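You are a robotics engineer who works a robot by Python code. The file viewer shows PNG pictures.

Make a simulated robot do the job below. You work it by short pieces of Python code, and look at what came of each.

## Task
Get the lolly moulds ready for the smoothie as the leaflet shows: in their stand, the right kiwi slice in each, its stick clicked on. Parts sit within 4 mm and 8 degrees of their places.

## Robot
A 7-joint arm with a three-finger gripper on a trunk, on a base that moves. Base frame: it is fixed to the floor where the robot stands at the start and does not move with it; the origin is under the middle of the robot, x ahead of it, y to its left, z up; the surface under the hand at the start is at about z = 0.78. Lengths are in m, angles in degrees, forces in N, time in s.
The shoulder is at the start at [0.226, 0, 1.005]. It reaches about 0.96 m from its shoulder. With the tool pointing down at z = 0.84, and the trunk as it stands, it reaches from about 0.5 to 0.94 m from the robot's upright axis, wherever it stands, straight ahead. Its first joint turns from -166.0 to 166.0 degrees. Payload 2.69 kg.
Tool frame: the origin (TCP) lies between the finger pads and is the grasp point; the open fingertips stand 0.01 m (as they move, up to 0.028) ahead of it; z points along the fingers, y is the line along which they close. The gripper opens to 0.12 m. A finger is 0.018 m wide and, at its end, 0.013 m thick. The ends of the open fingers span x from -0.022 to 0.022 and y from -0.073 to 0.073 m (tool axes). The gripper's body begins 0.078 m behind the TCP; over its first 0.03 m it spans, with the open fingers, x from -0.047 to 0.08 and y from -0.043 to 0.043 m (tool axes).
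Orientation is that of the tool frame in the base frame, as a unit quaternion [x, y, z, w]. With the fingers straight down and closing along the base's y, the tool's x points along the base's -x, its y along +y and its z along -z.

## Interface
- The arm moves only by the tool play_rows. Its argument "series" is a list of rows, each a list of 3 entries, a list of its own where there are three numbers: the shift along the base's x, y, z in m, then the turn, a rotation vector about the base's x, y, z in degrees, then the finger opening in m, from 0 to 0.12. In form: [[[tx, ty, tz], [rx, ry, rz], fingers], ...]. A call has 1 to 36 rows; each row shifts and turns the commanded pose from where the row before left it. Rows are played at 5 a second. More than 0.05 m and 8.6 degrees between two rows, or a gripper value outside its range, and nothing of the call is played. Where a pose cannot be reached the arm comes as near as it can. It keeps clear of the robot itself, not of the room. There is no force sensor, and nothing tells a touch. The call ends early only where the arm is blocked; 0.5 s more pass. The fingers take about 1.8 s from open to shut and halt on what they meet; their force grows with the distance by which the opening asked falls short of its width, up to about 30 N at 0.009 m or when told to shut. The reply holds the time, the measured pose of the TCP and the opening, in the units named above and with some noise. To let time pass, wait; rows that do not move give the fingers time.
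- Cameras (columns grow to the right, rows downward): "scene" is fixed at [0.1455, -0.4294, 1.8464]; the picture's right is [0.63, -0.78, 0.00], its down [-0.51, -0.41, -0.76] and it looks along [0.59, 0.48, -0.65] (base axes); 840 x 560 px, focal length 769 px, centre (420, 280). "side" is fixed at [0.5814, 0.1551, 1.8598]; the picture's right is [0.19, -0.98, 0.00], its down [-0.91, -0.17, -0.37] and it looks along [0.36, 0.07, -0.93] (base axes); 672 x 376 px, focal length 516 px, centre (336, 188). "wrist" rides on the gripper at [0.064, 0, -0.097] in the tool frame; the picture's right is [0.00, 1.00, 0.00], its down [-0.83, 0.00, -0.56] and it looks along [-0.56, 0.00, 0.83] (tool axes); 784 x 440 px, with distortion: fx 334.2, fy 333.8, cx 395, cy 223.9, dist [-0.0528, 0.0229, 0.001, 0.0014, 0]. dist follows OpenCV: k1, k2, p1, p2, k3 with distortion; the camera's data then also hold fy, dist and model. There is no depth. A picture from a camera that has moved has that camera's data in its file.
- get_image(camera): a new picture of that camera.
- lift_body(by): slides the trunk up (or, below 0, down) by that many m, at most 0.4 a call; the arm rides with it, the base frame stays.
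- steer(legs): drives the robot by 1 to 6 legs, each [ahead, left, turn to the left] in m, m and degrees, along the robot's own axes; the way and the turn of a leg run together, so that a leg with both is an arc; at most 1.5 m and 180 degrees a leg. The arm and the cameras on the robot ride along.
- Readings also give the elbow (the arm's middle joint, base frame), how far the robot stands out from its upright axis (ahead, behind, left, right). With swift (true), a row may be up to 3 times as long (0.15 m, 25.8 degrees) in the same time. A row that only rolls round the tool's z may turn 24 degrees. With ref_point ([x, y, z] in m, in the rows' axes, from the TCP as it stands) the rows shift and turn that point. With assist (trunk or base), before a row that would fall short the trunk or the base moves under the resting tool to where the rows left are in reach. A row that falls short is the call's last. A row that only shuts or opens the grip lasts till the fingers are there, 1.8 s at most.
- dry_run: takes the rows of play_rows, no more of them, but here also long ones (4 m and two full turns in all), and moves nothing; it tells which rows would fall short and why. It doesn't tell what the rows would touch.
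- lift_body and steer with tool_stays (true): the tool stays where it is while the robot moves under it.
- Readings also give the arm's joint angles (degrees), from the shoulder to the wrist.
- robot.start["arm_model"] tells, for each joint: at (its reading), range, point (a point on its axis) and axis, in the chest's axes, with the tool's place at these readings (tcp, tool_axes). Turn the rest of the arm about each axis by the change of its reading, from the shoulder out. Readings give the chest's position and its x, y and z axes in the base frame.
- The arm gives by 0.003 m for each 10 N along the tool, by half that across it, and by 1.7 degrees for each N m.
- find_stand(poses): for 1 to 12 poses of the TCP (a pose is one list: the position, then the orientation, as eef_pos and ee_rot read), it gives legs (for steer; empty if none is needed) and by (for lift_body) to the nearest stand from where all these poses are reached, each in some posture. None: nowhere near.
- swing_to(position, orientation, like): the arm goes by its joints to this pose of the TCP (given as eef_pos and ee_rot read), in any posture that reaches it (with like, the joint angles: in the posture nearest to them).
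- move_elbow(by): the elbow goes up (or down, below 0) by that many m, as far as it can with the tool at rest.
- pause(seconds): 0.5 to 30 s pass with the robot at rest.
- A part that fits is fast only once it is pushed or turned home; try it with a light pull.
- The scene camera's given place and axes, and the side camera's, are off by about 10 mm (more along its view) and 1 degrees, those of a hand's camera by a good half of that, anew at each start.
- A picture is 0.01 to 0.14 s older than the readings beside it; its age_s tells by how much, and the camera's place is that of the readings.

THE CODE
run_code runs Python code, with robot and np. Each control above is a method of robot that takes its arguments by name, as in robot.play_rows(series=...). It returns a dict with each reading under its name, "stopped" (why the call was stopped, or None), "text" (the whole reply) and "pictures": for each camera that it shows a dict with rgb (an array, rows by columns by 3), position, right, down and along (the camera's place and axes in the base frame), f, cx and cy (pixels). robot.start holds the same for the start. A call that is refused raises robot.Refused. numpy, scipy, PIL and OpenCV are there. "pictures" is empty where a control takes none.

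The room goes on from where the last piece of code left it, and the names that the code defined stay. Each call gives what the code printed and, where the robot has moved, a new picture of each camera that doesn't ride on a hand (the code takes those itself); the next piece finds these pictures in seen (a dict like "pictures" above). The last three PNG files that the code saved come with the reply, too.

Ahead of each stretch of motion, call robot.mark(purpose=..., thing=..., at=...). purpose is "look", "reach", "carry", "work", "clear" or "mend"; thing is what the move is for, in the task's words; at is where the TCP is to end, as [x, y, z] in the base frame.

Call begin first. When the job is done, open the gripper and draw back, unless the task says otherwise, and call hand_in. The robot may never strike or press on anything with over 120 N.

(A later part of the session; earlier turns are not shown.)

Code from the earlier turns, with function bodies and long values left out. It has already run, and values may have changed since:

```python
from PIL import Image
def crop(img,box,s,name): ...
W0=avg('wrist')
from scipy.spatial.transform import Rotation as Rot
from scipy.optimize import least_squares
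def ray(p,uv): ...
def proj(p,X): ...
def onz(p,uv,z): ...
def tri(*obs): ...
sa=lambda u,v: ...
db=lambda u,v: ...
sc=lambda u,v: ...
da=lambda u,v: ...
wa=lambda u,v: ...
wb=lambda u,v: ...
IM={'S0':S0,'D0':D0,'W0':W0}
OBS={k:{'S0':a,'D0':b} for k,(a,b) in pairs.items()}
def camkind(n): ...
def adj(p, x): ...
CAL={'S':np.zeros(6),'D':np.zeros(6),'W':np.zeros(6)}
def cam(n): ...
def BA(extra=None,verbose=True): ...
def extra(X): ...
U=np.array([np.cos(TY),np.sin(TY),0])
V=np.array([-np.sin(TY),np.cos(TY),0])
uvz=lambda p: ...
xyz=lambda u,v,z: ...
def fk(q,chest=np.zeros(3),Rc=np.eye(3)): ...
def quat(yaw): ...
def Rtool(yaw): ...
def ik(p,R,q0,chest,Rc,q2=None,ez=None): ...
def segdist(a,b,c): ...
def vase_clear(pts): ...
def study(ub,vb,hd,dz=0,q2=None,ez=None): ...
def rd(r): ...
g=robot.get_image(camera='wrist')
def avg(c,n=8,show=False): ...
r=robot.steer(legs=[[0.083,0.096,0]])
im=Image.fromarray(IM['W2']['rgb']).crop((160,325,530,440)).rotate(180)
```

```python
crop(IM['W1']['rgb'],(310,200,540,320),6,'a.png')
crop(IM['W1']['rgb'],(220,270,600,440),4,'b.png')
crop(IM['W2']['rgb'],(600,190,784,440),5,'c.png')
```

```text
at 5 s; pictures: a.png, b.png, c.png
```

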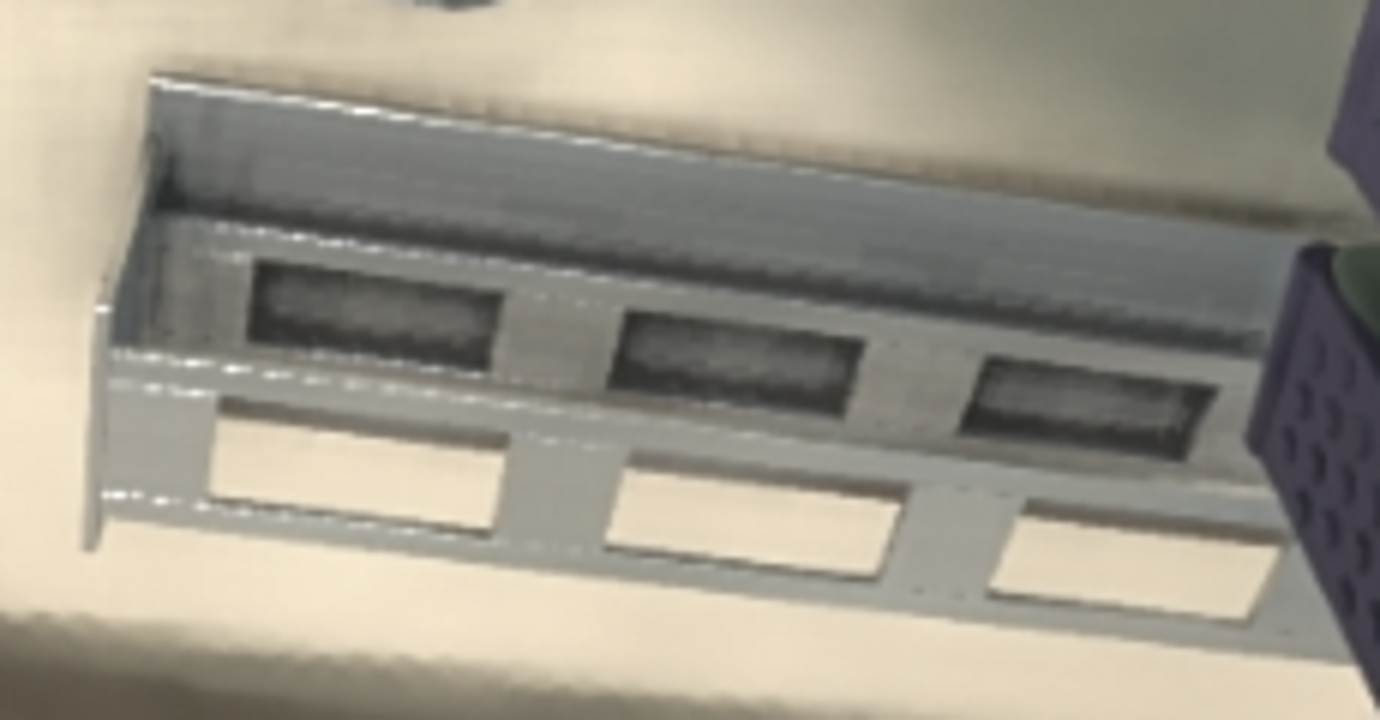

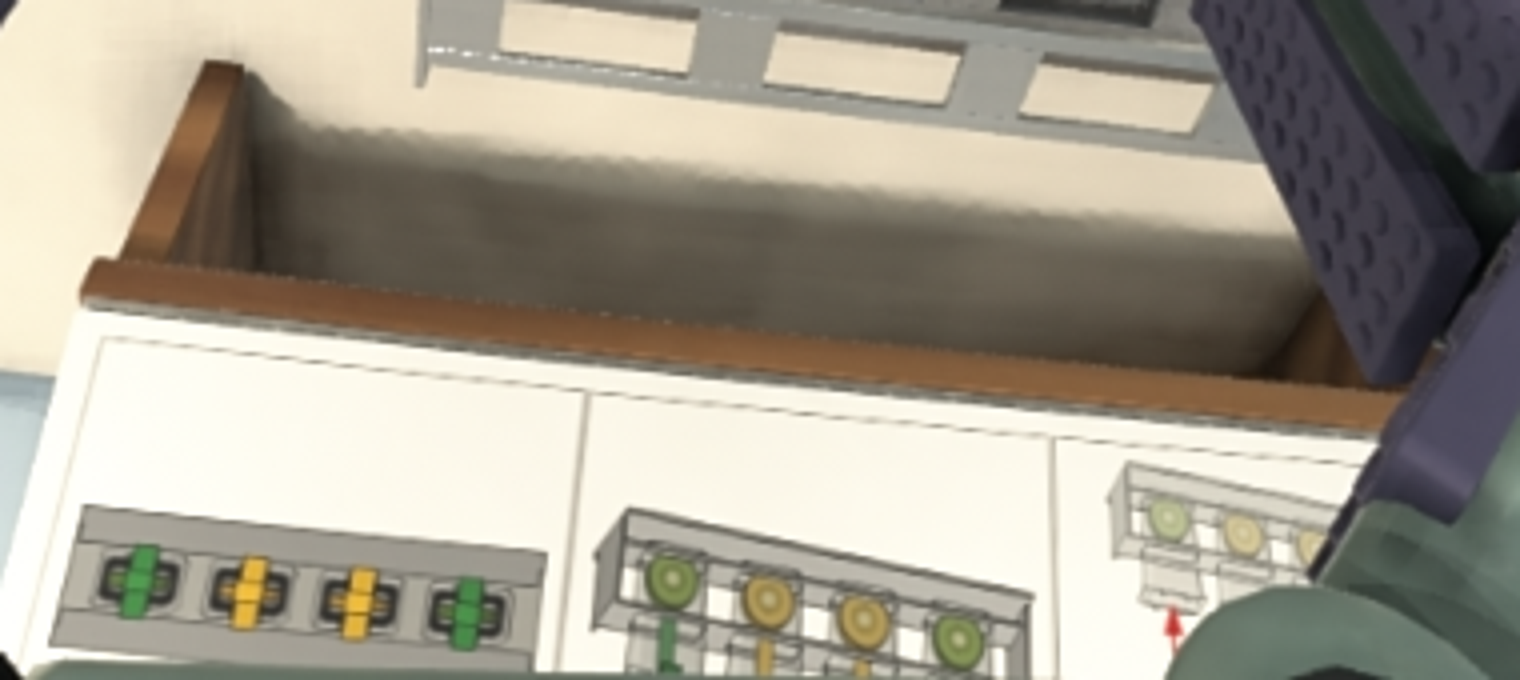

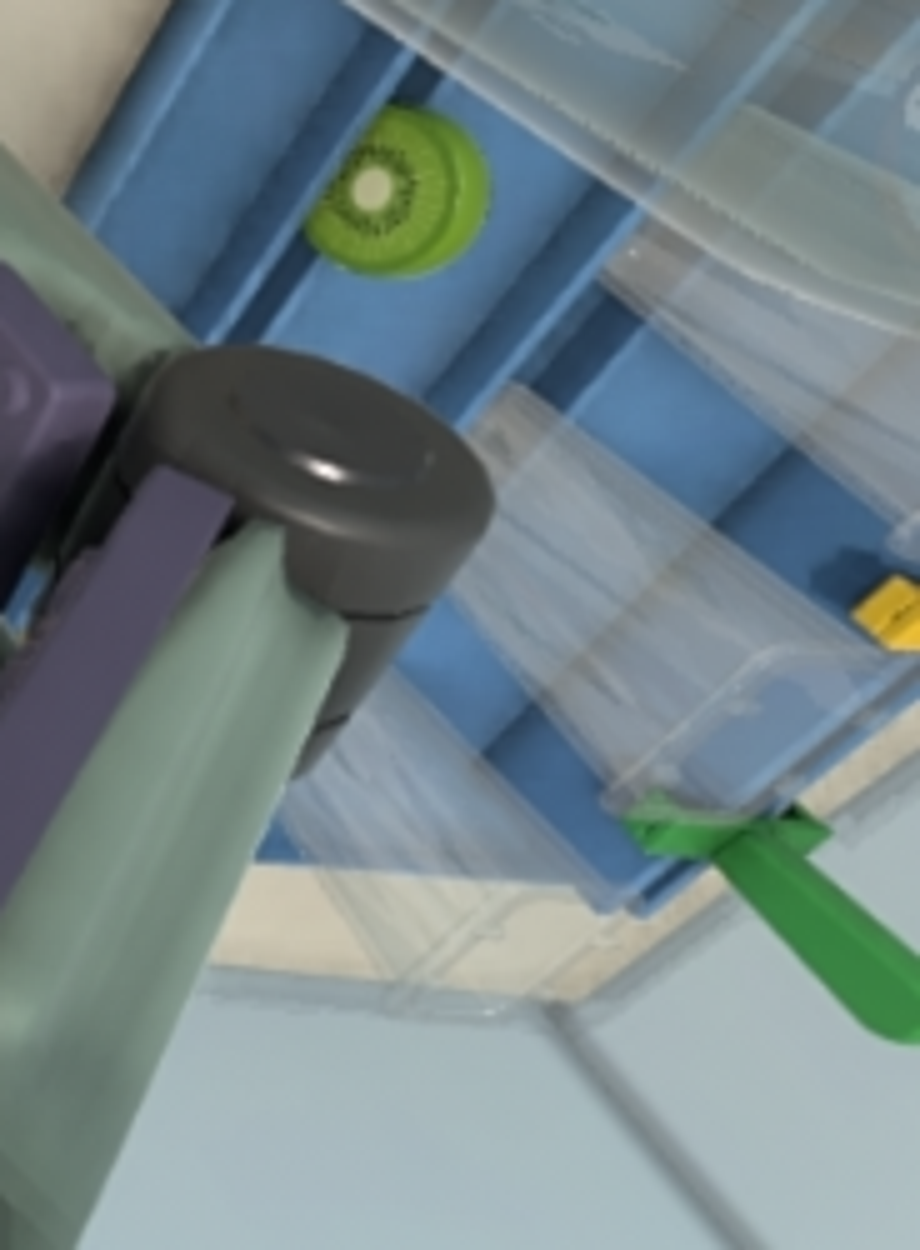

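```python
def add(img,ox,oy,s,d):
    for k,(u,v) in d.items(): OBS.setdefault(k,{})[img]=(ox+u/s,oy+v/s)
add('W2',200,130,8,dict(h3NR=(297,536),h3NL=(748,598),h3FL=(746,780),h3FR=(318,724),h2NR=(924,621),h2NL=(1370,682),h2FL=(1345,862),h2FR=(920,803),l3NR=(445,392),l3NL=(823,441),l2NR=(1005,469),l2NL=(1376,520),st_baseNR=(279,106),st_topNR=(88,378)))
add('W2',370,160,8,dict(h1NR=(184,471),h1NL=(606,534),h1FL=(565,700),h1FR=(151,643),h0NR=(779,557),h0NL=(1189,612),h0FL=(1115,772),h0FR=(727,722),l1NR=(195,311),l1NL=(560,365),st_baseNL=(1300,222)))
add('W1',310,200,6,dict(h3NR=(218,397),h3NL=(510,436),h3FL=(493,537),h3FR=(209,503),h2NR=(628,452),h2NL=(908,489),h2FL=(878,582),h2FR=(603,549),h1NR=(1027,503),h1NL=(1287,535),h1FL=(1248,625),h1FR=(986,597),l3NR=(253,261),l3NL=(504,295),l2NR=(625,311),l2NL=(866,341),l1NR=(985,356),l1NL=(1220,386),st_baseNR=(150,77),st_topNR=(96,305),st_topFR=(83,551)))
add('W1',220,270,4,dict(foot=(207,60),leafBR=(80,309)))
add('W0',300,150,5,dict(h3NR=(706,1098),h3NL=(862,1145),h3FL=(821,1190),h3FR=(666,1141),h2NR=(930,1163),h2NL=(1075,1203),h2FL=(1030,1243),h2FR=(888,1201),l3NR=(690,977),l3NL=(827,1018),l2NR=(898,1037),l2NL=(1023,1073),l1NR=(1097,1093),l1NL=(1210,1127)))
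add('W2',600,190,5,dict(sl1=(398,190)))
add('W1',0,0,2,dict(sl1=(1447,567),sl2=(1368,653)))
add('D0',340,180,7,dict(h0FL=(217,152),h0FR=(375,238),h1FL=(435,277),h1FR=(592,367),h2FL=(655,402),h2FR=(812,503),h3FL=(875,540)))
add('S0',400,335,7,dict(h0NL=(246,183),h0NR=(355,315),h0FR=(432,275),h1NL=(392,370),h1NR=(505,502),h1FR=(582,462),h2NL=(545,565),h2FR=(748,668),h3NL=(712,778)))
for k in [k for k in OBS if len(OBS[k])<2]: print('single',k)
DP={}
def cam(n): return adj(adj(IM[n],DP.get(n,np.zeros(6))),CAL[n[0]])
XB={}
def BA(extra=None,verbose=True,wextra=None):
    keys=[k for k in OBS if len(OBS[k])>=2]
    ws=[n for n in IM if n[0]=='W' and any(n in OBS[k] for k in keys)]
    X0=np.array([XB[k] if k in XB else tri(*[(cam(n),uv) for n,uv in OBS[k].items()])[0] for k in keys])
    o=18+6*len(ws)
    x0=np.r_[CAL['S'],CAL['D'],CAL['W'],np.concatenate([DP.get(n,np.zeros(6)) for n in ws]),X0.ravel()]
    idx={n:[i for i,k in enumerate(keys) if n in OBS[k]] for n in IM}
    uv={n:np.array([OBS[keys[i]][n] for i in idx[n]]) for n in IM}
    def f(x):
        c={'S':x[:6],'D':x[6:12],'W':x[12:18]};Xa=x[o:].reshape(-1,3);dp=dict(zip(ws,x[18:o].reshape(-1,6)))
        r=[]
        for n in IM:
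            if not idx[n]: continue
            p=adj(IM[n],dp[n]) if n in dp else IM[n]
            r.append(((proj(adj(p,c[n[0]]),Xa[idx[n]])-uv[n])/0.5).ravel())
        for n,s in (('S',1),('D',1),('W',.55)):
            r.append(c[n]/(s*np.array([.008,.008,.015,.015,.015,.015])))
        for n in ws: r.append(dp[n]/np.array([.0004]*3+[.002]*3))
        if extra: r.append(np.array(extra(dict(zip(keys,Xa)))))
        if wextra: r.append(np.array(wextra(c['W'])))
        return np.concatenate(r)
    s=least_squares(f,x0,loss='soft_l1',f_scale=2,x_scale=0.01,max_nfev=30)
    x=s.x;CAL.update({'S':x[:6],'D':x[6:12],'W':x[12:18]});X=dict(zip(keys,x[o:].reshape(-1,3)));DP.update(zip(ws,x[18:o].reshape(-1,6)));XB.update(X)
    for n in CAL: print(n,CAL[n][:3],np.degrees(CAL[n][3:]))
    for n in ws: print(n,(DP[n][:3]*1000).round(2),np.degrees(DP[n][3:]).round(2))
    cov=np.linalg.inv(s.jac.T@s.jac);print('W sd',np.sqrt(np.diag(cov))[12:18]*[1000,1000,1000,57,57,57])
    if verbose:
        for k in keys:
            if verbose is True or any(k.startswith(a) for a in verbose): print(k,uvz(X[k]),{n:round(float(np.linalg.norm(proj(cam(n),X[k])[0]-uv)),1) for n,uv in OBS[k].items()})
    return X
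def extra(X):
    r=[(X['foot'][2]-.78)/.004]
    for a,b in [('st_baseNL','st_baseNR'),('st_baseNR','st_baseFR'),('st_topFL','st_topFR'),('st_topNL','st_topNR'),('st_topNR','st_topFR'),('sl0','sl3'),('sl1','sl2'),('sl1','sl0'),('stick0top','stick3top'),('leafTL','leafTR'),('leafBL','leafBR'),('railS_a','railS_b'),('railM_a','railM_b'),('tableNL','foot'),('tableFL','foot')]:
        r.append((X[a][2]-X[b][2])/.001)
    for pre in 'hl':
        zs=np.array([X[k][2] for k in X if k[0]==pre and k[1].isdigit()]);r+=list((zs-zs.mean())/.0003)
    return r
import time;t=time.time();X=BA(extra);print(time.time()-t)
crop(IM['W2']['rgb'],(130,190,270,350),7,'a.png');crop(IM['W2']['rgb'],(500,170,640,380),6,'b.png')
```

```text
S [ 0.0157 -0.0035 -0.0137] [1.3568 0.5159 0.2718]
D [ 0.0001 -0.0007  0.0097] [0.3674 0.4179 0.029 ]
W [ 0.0038 -0.004  -0.0055] [ 0.0187 -0.0788 -0.8584]
W0 [-0.02  0.03 -0.14] [ 0.01 -0.01 -0.08]
W1 [ 0.32 -0.1   0.15] [ 0.02  0.12 -0.01]
W2 [-0.26  0.04 -0.02] [-0.03 -0.11  0.05]
W sd [3.7331 3.6489 4.3431 0.2081 0.1724 0.2119]
stick0top [0.701  0.8816 0.8899] {'S0': 0.2, 'D0': 0.2}
stick1top [0.7848 0.8868 0.889 ] {'S0': 0.4, 'D0': 0.4}
stick2top [0.8682 0.8896 0.8899] {'S0': 0.2, 'D0': 0.2}
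stick3top [0.9517 0.8938 0.8899] {'S0': 0.2, 'D0': 0.2}
sl0 [0.709  0.7008 0.8067] {'S0': 0.1, 'D0': 0.7, 'W0': 0.4}
sl1 [0.7947 0.7041 0.8069] {'S0': 0.3, 'D0': 0.4, 'W0': 0.4, 'W2': 0.4, 'W1': 0.3}
sl2 [0.8783 0.7096 0.8064] {'S0': 0.2, 'D0': 0.2, 'W0': 0.1, 'W1': 0.2}
sl3 [0.9627 0.7136 0.8067] {'S0': 0.0, 'D0': 0.0}
m0a [0.6793 0.7985 0.8747] {'S0': 0.3, 'D0': 0.3}
m0b [0.6798 0.7709 0.8764] {'S0': 0.5, 'D0': 0.4}
m0c [0.7351 0.7715 0.8775] {'S0': 0.0, 'D0': 0.0}
m0d [0.7321 0.7973 0.8803] {'S0': 0.1, 'D0': 0.1}
m3a [0.9318 0.8105 0.8771] {'S0': 0.1, 'D0': 0.1}
m3b [0.9318 0.7831 0.8782] {'S0': 0.4, 'D0': 0.5}
m3c [0.9826 0.7807 0.8829] {'S0': 0.9, 'D0': 0.9}
m3d [0.9822 0.8108 0.8803] {'S0': 0.7, 'D0': 0.7}
cap [0.6821 0.5547 1.0196] {'S0': 0.6, 'D0': 0.6}
railS_a [0.6693 0.6908 0.796 ] {'S0': 0.2, 'D0': 0.1}
railS_b [1.0019 0.7066 0.7962] {'S0': 0.9, 'D0': 1.0}
railM_a [0.6663 0.7673 0.7953] {'S0': 0.2, 'D0': 0.2}
railM_b [0.9981 0.7845 0.7952] {'S0': 0.2, 'D0': 0.2}
railK_a [0.6601 0.8842 0.834 ] {'S0': 0.3, 'D0': 0.3}
st_baseNL [0.7866 0.5363 0.7821] {'S0': 0.4, 'D0': 0.1, 'W2': 0.2}
st_baseNR [0.7896 0.2188 0.7822] {'S0': 0.3, 'D0': 0.3, 'W0': 0.2, 'W2': 0.2, 'W1': 0.0}
st_topFL [0.8559 0.5351 0.84  ] {'S0': 0.0, 'D0': 0.0}
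st_topFR [0.8591 0.2202 0.8399] {'S0': 0.2, 'D0': 0.5, 'W0': 0.6, 'W1': 0.6}
st_topNL [0.7987 0.535  0.8393] {'S0': 0.6, 'D0': 0.7}
st_topNR [0.7999 0.2198 0.8394] {'S0': 0.4, 'D0': 0.3, 'W0': 0.2, 'W2': 0.3, 'W1': 0.5}
leafTL [1.061  0.5561 1.1399] {'S0': 0.0, 'D0': 0.0}
leafTR [1.0645 0.1381 1.1399] {'S0': 0.2, 'D0': 0.2}
leafBL [0.9124 0.5537 0.8821] {'S0': 0.3, 'D0': 0.2}
leafBR [0.9165 0.1372 0.8817] {'S0': 0.1, 'D0': 0.2, 'W0': 0.7, 'W1': 0.6}
tableNL [0.541  1.0235 0.7799] {'S0': 0.8, 'D0': 0.7}
tableFL [1.1122 1.0238 0.78  ] {'S0': 0.4, 'D0': 0.4}
st_baseFR [0.8728 0.2204 0.7825] {'S0': 0.2, 'W0': 0.2}
foot [0.9219 0.1401 0.7799] {'S0': 0.2, 'D0': 0.4, 'W0': 0.5, 'W1': 0.6}
h3FR [0.8428 0.242  0.8392] {'S0': 0.5, 'W0': 2.1, 'D0': 0.3, 'W2': 0.6, 'W1': 0.1}
h3NR [0.8167 0.2417 0.8392] {'W2': 0.3, 'W1': 0.3, 'W0': 0.9}
h3NL [0.817  0.2934 0.839 ] {'W2': 0.6, 'W1': 0.1, 'W0': 0.3, 'S0': 0.9}
h3FL [0.8424 0.2943 0.8392] {'W2': 0.6, 'W1': 0.2, 'W0': 0.3, 'D0': 0.3}
h2NR [0.8165 0.3147 0.8393] {'W2': 0.3, 'W1': 0.4, 'W0': 0.4}
h2NL [0.8167 0.3666 0.8392] {'W2': 1.0, 'W1': 0.6, 'W0': 0.6, 'S0': 0.4}
h2FL [0.8423 0.3676 0.8391] {'W2': 0.2, 'W1': 0.5, 'W0': 0.2, 'D0': 0.5}
h2FR [0.8419 0.3152 0.8392] {'W2': 0.6, 'W1': 0.2, 'W0': 1.4, 'D0': 0.1, 'S0': 0.2}
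l3NR [0.8195 0.2433 0.7961] {'W2': 0.1, 'W1': 0.3, 'W0': 0.4}
l3NL [0.8193 0.2922 0.796 ] {'W2': 0.6, 'W1': 0.1, 'W0': 0.8}
l2NR [0.8191 0.3163 0.796 ] {'W2': 0.3, 'W1': 0.1, 'W0': 0.4}
l2NL [0.8187 0.365  0.7959] {'W2': 0.5, 'W1': 0.2, 'W0': 1.6}
h1NR [0.8168 0.3883 0.8392] {'W2': 0.5, 'W1': 0.5, 'S0': 0.7}
h1NL [0.8166 0.4394 0.8392] {'W2': 0.3, 'W1': 0.5, 'S0': 0.4}
h1FL [0.8415 0.4409 0.8392] {'W2': 0.4, 'W1': 0.3, 'D0': 0.3}
h1FR [0.842  0.3886 0.8393] {'W2': 0.4, 'W1': 0.1, 'D0': 0.2, 'S0': 0.7}
h0NR [0.8164 0.4611 0.8392] {'W2': 0.3, 'S0': 0.6}
h0NL [0.8154 0.5138 0.8392] {'W2': 0.2, 'S0': 0.4}
h0FL [0.8407 0.5137 0.8392] {'W2': 0.5, 'D0': 1.3}
h0FR [0.8417 0.4621 0.8392] {'W2': 0.2, 'D0': 0.2, 'S0': 0.3}
l1NR [0.8186 0.3897 0.7961] {'W2': 0.3, 'W1': 0.2, 'W0': 0.5}
l1NL [0.8187 0.439  0.7959] {'W2': 0.2, 'W1': 0.6, 'W0': 2.0}
4.530816555023193
at 5 s; pictures: a.png, b.png
```

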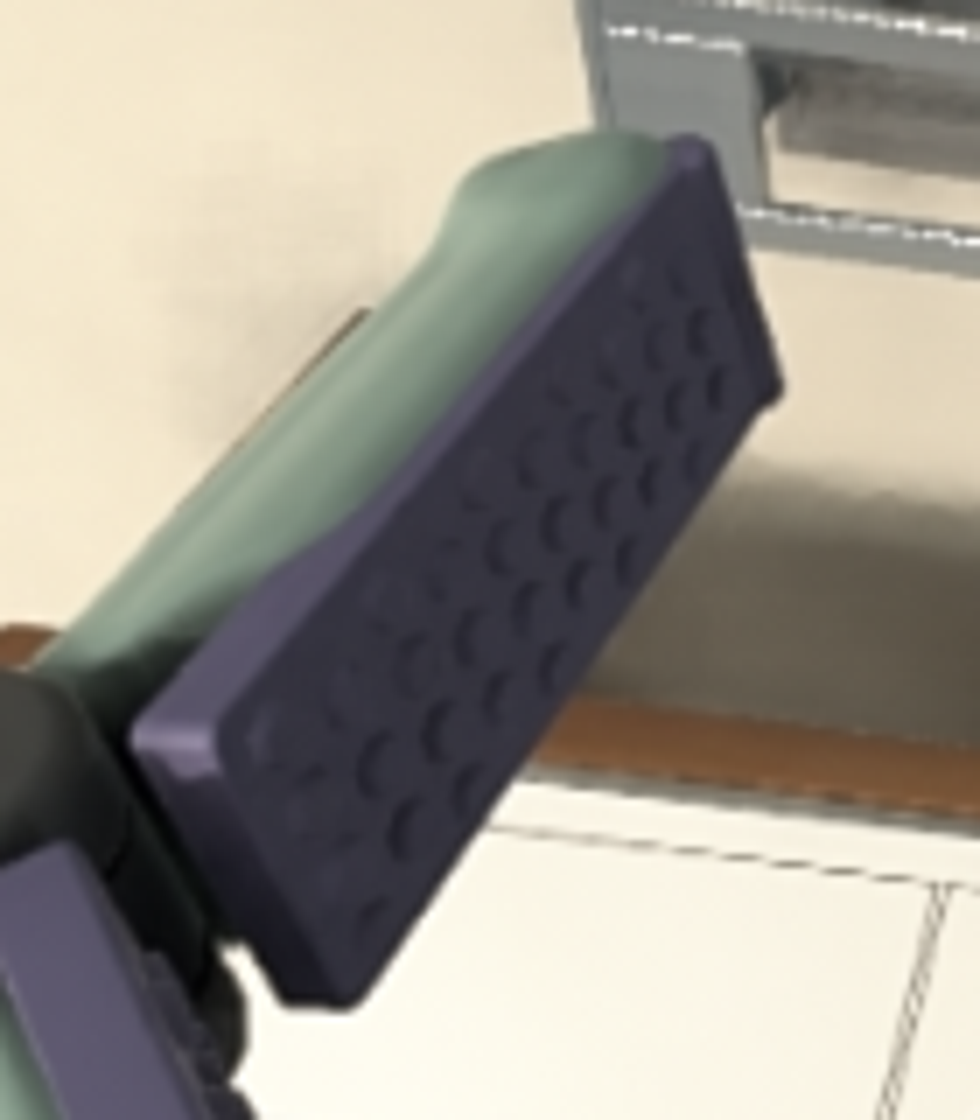

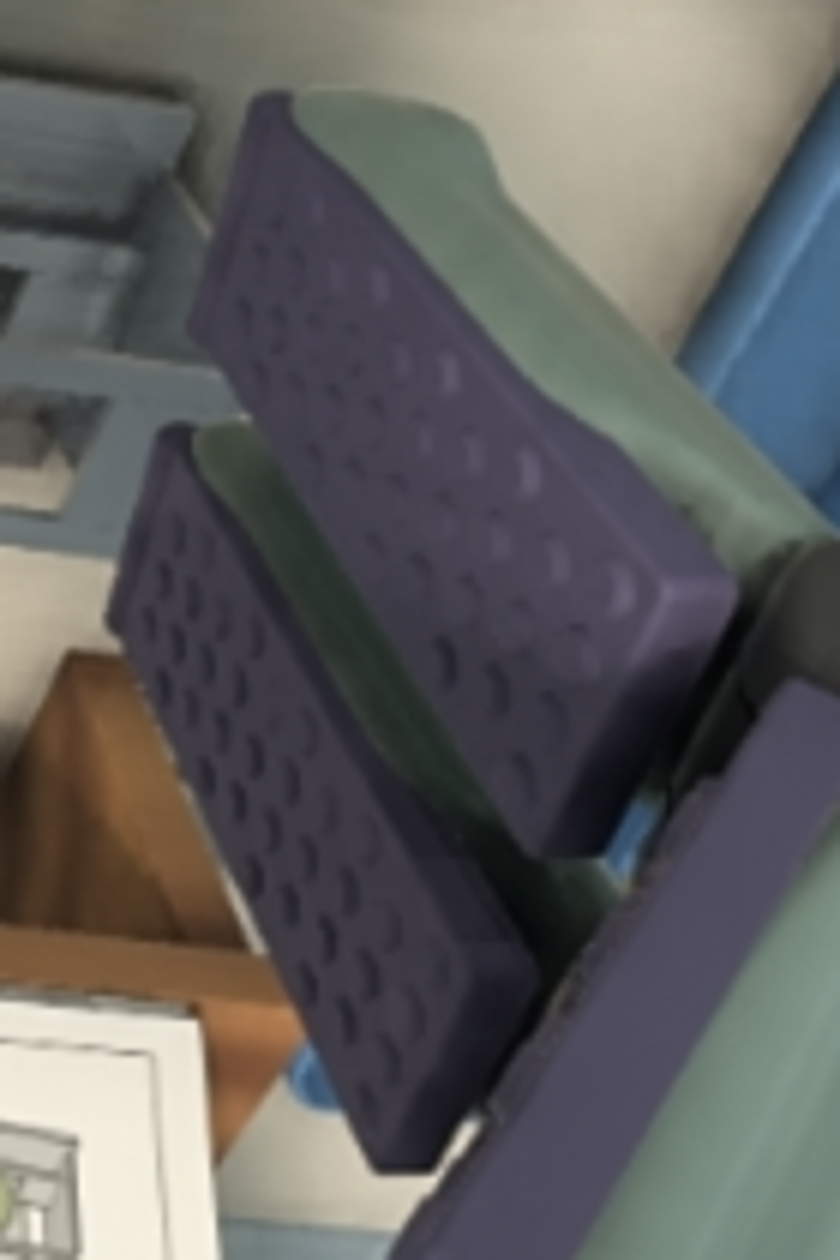

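```python
ang=np.arctan2(.5563,.831)
WT=dict(position=np.array([.064,0,-.097]),right=np.array([0,1.,0]),down=np.array([-np.cos(ang),0,-np.sin(ang)]),along=np.array([-np.sin(ang),0,np.cos(ang)]),f=334.2,fy=333.8,cx=395,cy=223.9,dist=W0['dist'])
Rt=Rot.from_quat(r['ee_rot']).as_matrix();print(Rt.T@(IM['W2']['position']-r['eef_pos']),Rt.T@IM['W2']['along'])
fa=lambda u,v:(130+u/7,190+v/7); fb=lambda u,v:(500+u/6,170+v/6)
FP=[fa(712,140),fa(786,395),fa(215,745),fa(358,1008),fb(252,95),fb(186,335),fb(662,588),fb(535,855),fb(160,428),fb(106,622),fb(470,965),fb(375,1172)]
def fpts(w,c,zt,zb,gt,gb):
    o=[]
    for s,xc in ((-1,0),(1,c),(1,-c)):
        o+=[[xc+w,s*gt,zt],[xc-w,s*gt,zt],[xc+w,s*gb,zb],[xc-w,s*gb,zb]]
    return np.array(o)
def f(x):
    cw=np.r_[x[:3],x[9:12]]
    return np.r_[((proj(adj(WT,cw),fpts(*x[3:9]))-FP)/.6).ravel(),(x[3]-.0087)/.0005,(x[4]-.013)/.0005,(x[5]-.0095)/.001,(x[7]-.0602)/.0005,(x[8]-.0605)/.001,(x[9:12]-CAL['W'][3:])/.0035]
s=least_squares(f,np.r_[0,0,0,.009,.013,.01,-.025,.06,.06,CAL['W'][3:]],x_scale=.01);print(s.x[:9],np.degrees(s.x[9:]),s.fun.round(1))
```

```text
[ 0.0628 -0.0002 -0.0968] [-0.5561  0.0054  0.8311]
[ 0.0052 -0.0091 -0.0118  0.0087  0.0129  0.0095 -0.0362  0.0599  0.0616] [ 0.0175 -0.0186 -0.8125] [-0.1  2.1 -0.2 -0.6 -0.5 -2.   0.8  0.9  0.2  1.   0.4 -1.4  0.6 -0.7 -1.4  0.8 -0.3  0.4 -0.4 -1.3  1.3  1.1 -0.5 -0.2  0.  -0.3 -0.  -0.5  1.1 -0.   0.3
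  0.2]
at 5 s; pictures: none, as the robot has not moved
```

```python
MS=[]
def mount_sample(p,r):
    Rt=Rot.from_quat(r['ee_rot']).as_matrix()
    MS.append(np.array([Rt.T@(p['position']-np.array(r['eef_pos']))]+[Rt.T@p[k] for k in ('right','down','along')]))
mount_sample(W0,robot.start);mount_sample(IM['W2'],r)
mount_sample(IM['W1'],dict(ee_rot=quat(-14.59),eef_pos=xyz(.6477,.262,1.007)))
for m in MS: print(m.ravel())
m=np.mean(MS,0);WT.update(position=m[0],right=m[1],down=m[2],along=m[3])
s=least_squares(f,s.x,x_scale=.01);print(s.x[:9],np.degrees(s.x[9:]),s.fun.round(1))
FG=s.x[3:9].copy()
wextra=lambda cw:((proj(adj(WT,cw),fpts(*FG))-FP)/1.5).ravel()
def extra(X):
    r=[(X['foot'][2]-.78)/.01]
    for a,b in [('st_baseNL','st_baseNR'),('st_baseNR','st_baseFR'),('st_topFL','st_topFR'),('st_topNL','st_topNR'),('st_topNR','st_topFR'),('sl0','sl3'),('sl1','sl2'),('sl1','sl0'),('stick0top','stick3top'),('leafTL','leafTR'),('leafBL','leafBR'),('railS_a','railS_b'),('railM_a','railM_b'),('tableNL','foot'),('tableFL','foot')]:
        r.append((X[a][2]-X[b][2])/.001)
    for pre in 'hl':
        zs=np.array([X[k][2] for k in X if k[0]==pre and k[1].isdigit()]);r+=list((zs-zs.mean())/.0003)
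    return r
X=BA(extra,['h0','h3','foot','m','sl','stick','cap','rail'],wextra)
print(adj(WT,CAL['W'])['position'])
```

```text
[ 0.0623 -0.0015 -0.0977  0.006   1.      0.0001 -0.8308  0.0051 -0.5565 -0.5565  0.0033  0.8308]
[ 0.0628 -0.0002 -0.0968  0.0076  0.9999 -0.0013 -0.8311  0.0056 -0.5561 -0.5561  0.0054  0.8311]
[ 0.0624 -0.0002 -0.0967  0.0057  0.9999 -0.0005 -0.8308  0.0044 -0.5566 -0.5567  0.0035  0.8308]
[ 0.0055 -0.0103 -0.0126  0.0087  0.0129  0.0095 -0.0363  0.0599  0.0616] [ 0.0478 -0.089  -0.5744] [-0.2  1.8 -0.4 -0.9 -0.3 -2.1  0.9  1.   0.3  1.2  0.3 -1.3  0.8 -0.6 -1.3  0.8 -0.4  0.5 -0.6 -1.3  1.3  1.1 -0.7 -0.2  0.  -0.2 -0.  -0.5  1.1  0.1 -0.1
  1.4]
S [ 0.0107 -0.0036 -0.0244] [1.3412 0.4129 0.4338]
D [-0.003   0.0013 -0.    ] [0.2164 0.2643 0.1384]
W [ 0.0052 -0.0101 -0.0126] [ 0.1079  0.0205 -0.7471]
W0 [ 0.15 -0.01 -0.12] [ 0.05  0.05 -0.14]
W1 [ 0.09 -0.13  0.08] [ 0.03  0.06 -0.03]
W2 [-0.22  0.16  0.07] [-0.08 -0.13  0.02]
W sd [0.4321 0.3981 0.2782 0.184  0.1531 0.1218]
stick0top [0.6929 0.8859 0.8912] {'S0': 0.2, 'D0': 0.2}
stick1top [0.7771 0.8908 0.8902] {'S0': 0.4, 'D0': 0.4}
stick2top [0.861  0.8934 0.891 ] {'S0': 0.2, 'D0': 0.2}
stick3top [0.9448 0.8974 0.8911] {'S0': 0.2, 'D0': 0.1}
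sl0 [0.7003 0.7037 0.8077] {'S0': 0.2, 'D0': 0.7, 'W0': 0.4}
sl1 [0.7866 0.7069 0.8077] {'S0': 0.3, 'D0': 0.4, 'W0': 0.4, 'W2': 0.4, 'W1': 0.4}
sl2 [0.8706 0.7121 0.8072] {'S0': 0.2, 'D0': 0.2, 'W0': 0.1, 'W1': 0.2}
sl3 [0.9553 0.7159 0.8076] {'S0': 0.1, 'D0': 0.1}
m0a [0.6709 0.802  0.876 ] {'S0': 0.3, 'D0': 0.3}
m0b [0.6713 0.7743 0.8777] {'S0': 0.5, 'D0': 0.5}
m0c [0.727  0.7747 0.8787] {'S0': 0.0, 'D0': 0.0}
m0d [0.724  0.8008 0.8816] {'S0': 0.1, 'D0': 0.1}
m3a [0.9249 0.8137 0.878 ] {'S0': 0.1, 'D0': 0.1}
m3b [0.9249 0.7861 0.8791] {'S0': 0.5, 'D0': 0.5}
m3c [0.976  0.7837 0.8837] {'S0': 0.9, 'D0': 0.9}
m3d [0.9756 0.8139 0.8811] {'S0': 0.7, 'D0': 0.7}
cap [0.6741 0.5564 1.0216] {'S0': 0.6, 'D0': 0.6}
railS_a [0.6605 0.6939 0.7967] {'S0': 0.1, 'D0': 0.1}
railS_b [0.9947 0.7089 0.7968] {'S0': 0.9, 'D0': 0.9}
railM_a [0.6576 0.7709 0.7959] {'S0': 0.2, 'D0': 0.2}
railM_b [0.991  0.7872 0.7958] {'S0': 0.2, 'D0': 0.2}
railK_a [0.6515 0.8884 0.8352] {'S0': 0.3, 'D0': 0.3}
foot [0.9138 0.1392 0.7799] {'S0': 0.1, 'D0': 0.4, 'W0': 0.4, 'W1': 0.6}
h3FR [0.8346 0.2418 0.8397] {'S0': 0.6, 'W0': 2.1, 'D0': 0.3, 'W2': 0.6, 'W1': 0.1}
h3NR [0.8084 0.2415 0.8397] {'W2': 0.3, 'W1': 0.3, 'W0': 0.8}
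h3NL [0.8088 0.2935 0.8396] {'W2': 0.6, 'W1': 0.1, 'W0': 0.3, 'S0': 0.8}
h3FL [0.8343 0.2943 0.8398] {'W2': 0.6, 'W1': 0.3, 'W0': 0.2, 'D0': 0.4}
h0NR [0.8084 0.4623 0.8397] {'W2': 0.3, 'S0': 0.6}
h0NL [0.8075 0.5154 0.8397] {'W2': 0.2, 'S0': 0.4}
h0FL [0.833  0.5153 0.8397] {'W2': 0.5, 'D0': 1.3}
h0FR [0.8338 0.4633 0.8398] {'W2': 0.2, 'D0': 0.2, 'S0': 0.3}
[ 0.078   0.0044 -0.1019]
at 5 s; pictures: none, as the robot has not moved
```

```python
robot.mark(purpose='reach',thing='lolly mould',at=[float(a) for a in xyz(.70,.788,.96)])
r=robot.move_elbow(by=0.08);rd(r)
```

```text
stopped None t 5.5 tcp uvz [0.7142 0.3711 1.0069] rot [ -0.01   0.11 -14.48] gap 0.1204
  q [102.8, 111.8, -58.6, 124.9, -53.7, 100.7, -148.1] elbow [0.4292 0.1667 1.1538] base [0.3667, 0.3447, -14.3] chest [0.4859, 0.3145, 1.0033]
at 6 s; pictures: scene, side
```

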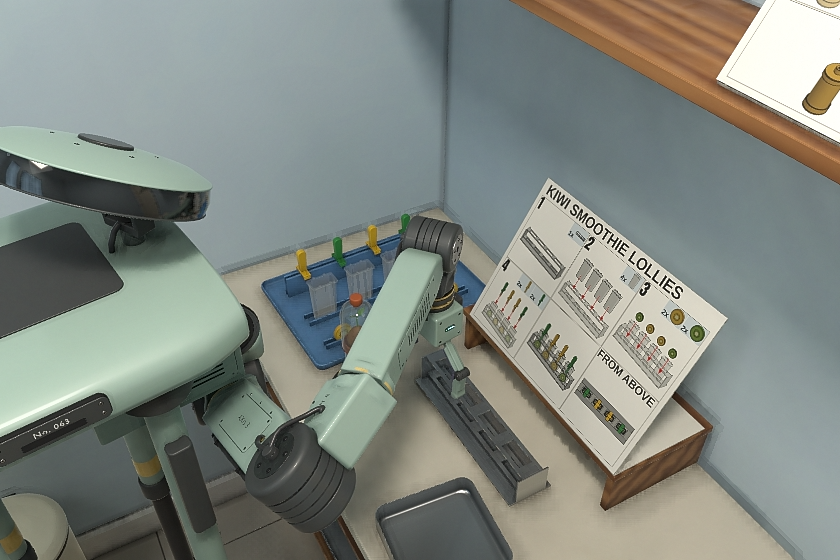

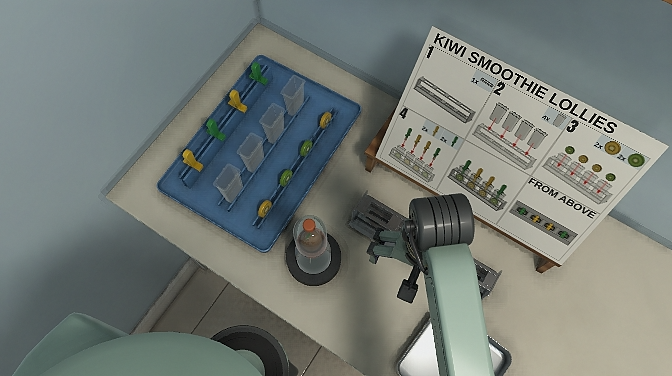

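```python
from scipy.interpolate import PchipInterpolator
CMD=dict(p=np.array(r['eef_pos']),yaw=-14.48,g=0.12)
LAST=r
def plan(wps,vmax=0.045,wmax=8.3,ease=True,rad=0.04,n=None):
    """wps: list of (uvz, yaw, grip); corners are rounded; returns list of (xyz,yaw,grip)"""
    P=[np.r_[CMD['p'],CMD['yaw'],CMD['g']]]+[np.r_[xyz(*w[0]),w[1],w[2]] for w in wps]
    pts=[P[0]]
    for i in range(1,len(P)-1):
        a,b,c=P[i-1],P[i],P[i+1];la=np.linalg.norm((b-a)[:3]);lc=np.linalg.norm((c-b)[:3])
        d=min(rad,la/2,lc/2);s=b+(a-b)*d/la;e=b+(c-b)*d/lc
        pts+=[(1-t)**2*s+2*t*(1-t)*b+t*t*e for t in np.linspace(0,1,9)]
    pts.append(P[-1]);pts=np.array(pts)
    d=np.diff(pts,axis=0);c=np.maximum(np.linalg.norm(d[:,:3],axis=1)/vmax,np.abs(d[:,3])/wmax)+1e-9
    S=np.r_[0,np.cumsum(c)];L=S[-1]
    if ease:
        k=max(2,int(np.ceil(L+1.6))) if n is None else n
        w=np.ones(k);w[0]=.5;w[-1]=.3
        if k>3: w[1]=.9;w[-2]=.7
    else: w=np.ones(max(1,int(np.ceil(L))) if n is None else n)
    s=np.cumsum(w)/w.sum()*L
    return np.array([np.interp(s,S,pts[:,j]) for j in range(5)]).T
def rows_of(T):
    prev=np.r_[CMD['p'],CMD['yaw']];rows=[]
    for t in T:
        rows.append([[float(a) for a in t[:3]-prev[:3]],[0,0,float(t[3]-prev[3])],float(np.clip(t[4],0,.12))]);prev=t[:4]
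    return rows
def play(T,quiet=False):
    global LAST
    r=robot.play_rows(series=rows_of(T));LAST=r
    CMD.update(p=T[-1][:3].copy(),yaw=T[-1][3],g=T[-1][4])
    if not quiet or r['stopped']: rd(r)
    print('  cmd',uvz(CMD['p']),round(CMD['yaw'],2),'err mm',((uvz(np.array(r['eef_pos']))-uvz(CMD['p']))*1000).round(1),'vase',np.array(vase_clear(armpts(r))),'rows',len(T))
    return r
def armpts(r): return fk(np.array(r['joint angles']),np.array(r['chest position']),np.array(r['chest axes']).T)[0]
def sim(T,r=None,q=None):
    r=r or LAST;q=np.array(r['joint angles']) if q is None else q;ch=np.array(r['chest position']);Rc=np.array(r['chest axes']).T
    for t in T:
        q,e=ik(t[:3],Rtool(t[3]),q,ch,Rc);pts,_=fk(q,ch,Rc);print(uvz(t).round(3),round(t[3]),q.round(0),round(e,1),uvz(pts[3]).round(3),np.array(vase_clear(pts)))
    return q
print(uvz(armpts(r)[7]),uvz(armpts(r)[3]))
T=plan([((.83,.45,1.0),-17,.10),((.83,.68,.99),-20,.08),((.70,.788,.96),-20.3,.06),((.70,.788,.87),-20.3,.06)],rad=.08);sim(T);
```

```text
[0.7142 0.3713 1.0056] [0.43   0.1658 1.154 ]
Traceback (most recent call last):
  File "code19", line 42, in <module>
    T=plan([((.83,.45,1.0),-17,.10),((.83,.68,.99),-20,.08),((.70,.788,.96),-20.3,.06),((.70,.788,.87),-20.3,.06)],rad=.08);sim(T);
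                                                                                                                            ~~~^^^
  File "code19", line 39, in sim
    q,e=ik(t[:3],Rtool(t[3]),q,ch,Rc);pts,_=fk(q,ch,Rc);print(uvz(t).round(3),round(t[3]),q.round(0),round(e,1),uvz(pts[3]).round(3),np.array(vase_clear(pts)))
                                                              ~~~^^^
  File "code7", line 3, in <lambda>
    uvz=lambda p:np.array([np.dot(p,U),np.dot(p,V),p[2]])
                           ~~~~~~^^^^^
ValueError: shapes (5,) and (3,) not aligned: 5 (dim 0) != 3 (dim 0)
at 6 s; pictures: none, as the robot has not moved
```

```python
uvz=lambda p:np.array([np.dot(p[:3],U),np.dot(p[:3],V),p[2]])
sim(T);
print(robot.dry_run(series=rows_of(T))['text'])
```

```text
[0.733 0.384 1.006] -15 [  99.  113.  -61.  123.  -54.   99. -146.] 0.0 [0.451 0.171 1.162] [0.224 0.274 0.148]
[0.766 0.406 1.004] -16 [  92.  116.  -64.  119.  -55.   97. -144.] 0.0 [0.489 0.182 1.173] [0.224 0.268 0.141]
[0.8   0.435 1.002] -16 [  85.  118.  -69.  115.  -56.   95. -141.] 0.0 [0.53  0.199 1.183] [0.223 0.262 0.14 ]
[0.822 0.473 0.999] -17 [  77.  120.  -72.  112.  -56.   94. -137.] 0.0 [0.566 0.221 1.192] [0.219 0.252 0.135]
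[0.83  0.517 0.997] -18 [  71.  122.  -74.  111.  -55.   92. -131.] 0.0 [0.594 0.244 1.201] [0.214 0.239 0.126]
[0.83  0.561 0.995] -18 [  65.  124.  -76.  110.  -54.   90. -126.] 0.0 [0.617 0.269 1.209] [0.208 0.229 0.121]
[0.83  0.606 0.993] -19 [  57.  124.  -78.  109.  -54.   90. -121.] 0.0 [0.643 0.296 1.211] [0.198 0.22  0.128]
[0.823 0.65  0.99 ] -20 [  50.  124.  -79.  107.  -54.   89. -115.] 0.0 [0.666 0.324 1.21 ] [0.187 0.211 0.141]
[0.805 0.69  0.985] -20 [  45.  124.  -80.  108.  -55.   88. -108.] 0.0 [0.682 0.35  1.21 ] [0.177 0.202 0.152]
[0.777 0.723 0.978] -20 [  40.  124.  -79.  110.  -55.   87. -102.] 0.0 [0.693 0.371 1.21 ] [0.169 0.193 0.161]
[0.744 0.752 0.97 ] -20 [ 36. 124. -79. 113. -55.  86. -95.] 0.0 [0.702 0.393 1.21 ] [0.161 0.186 0.172]
[0.712 0.778 0.955] -20 [ 31. 124. -80. 115. -55.  84. -88.] 0.0 [0.71  0.417 1.21 ] [0.152 0.178 0.19 ]
[0.7   0.788 0.915] -20 [ 28. 122. -85. 118. -59.  79. -85.] 0.0 [0.72  0.43  1.199] [0.142 0.157 0.198]
[0.7   0.788 0.883] -20 [ 26. 121. -88. 120. -62.  76. -83.] 0.0 [0.728 0.434 1.188] [0.135 0.14  0.198]
[0.7   0.788 0.87 ] -20 [ 26. 120. -90. 121. -64.  75. -82.] 0.0 [0.731 0.436 1.184] [0.132 0.132 0.198]
every row is in reach
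at 6 s; pictures: scene, side
```

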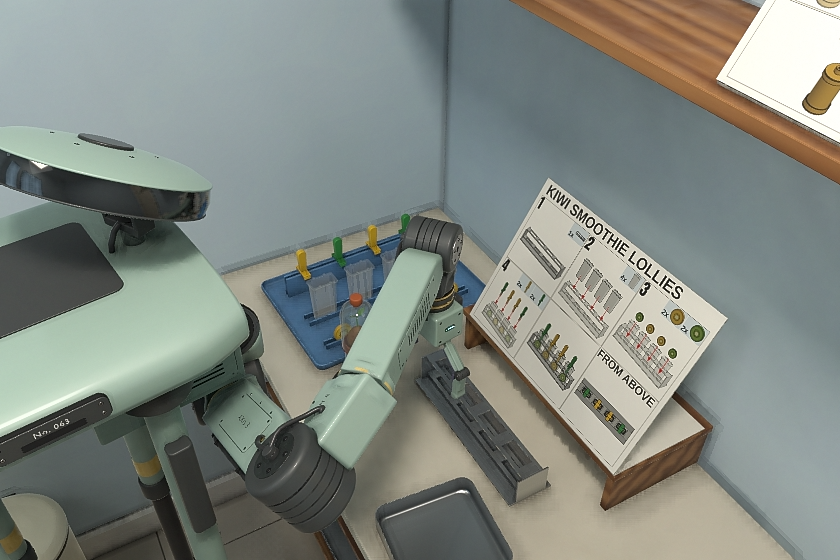

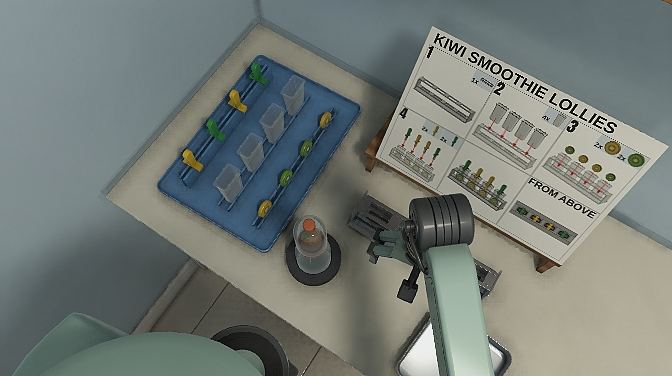

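```python
def snap(name,r=None,show=True,n=4):
    IM[name]=avg('wrist',n);RD[name]=r or LAST;mount_sample(IM[name],RD[name])
    if show: Image.fromarray(IM[name]['rgb']).resize((1568,880),Image.BICUBIC).save('w.png')
RD={}
robot.mark(purpose='reach',thing='lolly mould',at=[float(a) for a in xyz(.70,.788,.96)])
T=plan([((.82,.46,1.0),-17,.10),((.82,.62,.99),-19.5,.085),((.785,.705,.98),-20.2,.075)],rad=.08)
r=play(T);snap('W3')
```

```text
stopped None t 8.6 tcp uvz [0.7879 0.7052 0.9796] rot [ -0.23  -0.04 -20.28] gap 0.0749
  q [39.7, 113.3, -73.2, 110.2, -62.2, 96.7, -98.4] elbow [0.7203 0.3528 1.1589] base [0.3667, 0.3447, -14.3] chest [0.487, 0.3143, 1.0064]
  cmd [0.785 0.705 0.98 ] -20.2 err mm [ 2.9  0.2 -0.4] vase [0.154 0.177 0.153] rows 11
at 9 s; pictures: scene, side, w.png
```

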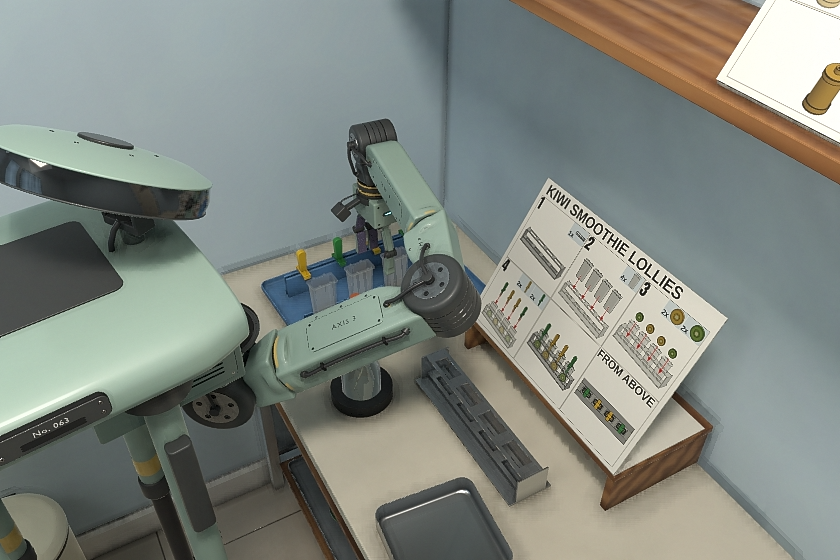

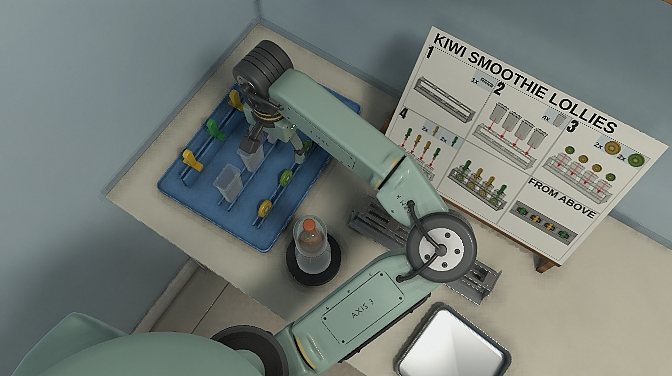

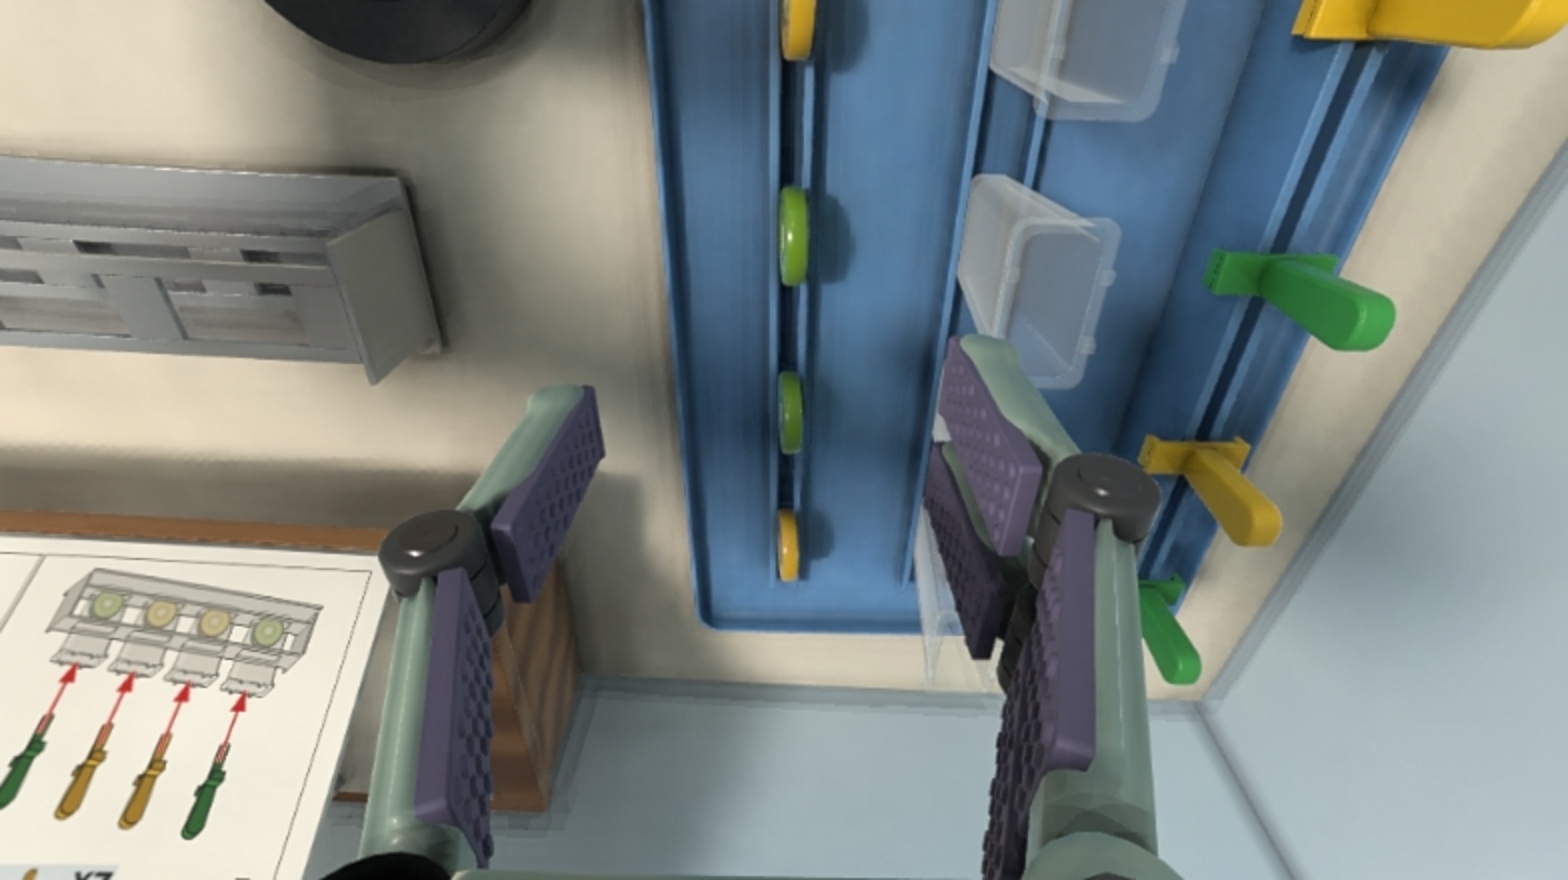

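```python
T=plan([((.699,.788,.94),-20.2,.06)])
r=play(T);snap('W4')
crop(IM['W3']['rgb'],(460,0,784,280),4.5,'a.png')
```

```text
stopped None t 10.5 tcp uvz [0.6997 0.7863 0.9379] rot [  0.09   0.13 -20.04] gap 0.06
  q [25.3, 110.0, -75.0, 116.8, -65.3, 93.6, -79.2] elbow [0.7577 0.432  1.1361] base [0.3666, 0.3447, -14.3] chest [0.4866, 0.3136, 1.0052]
  cmd [0.699 0.788 0.94 ] -20.2 err mm [ 0.7 -1.7 -2.1] vase [0.111 0.135 0.197] rows 5
at 11 s; pictures: scene, side, w.png, a.png
```

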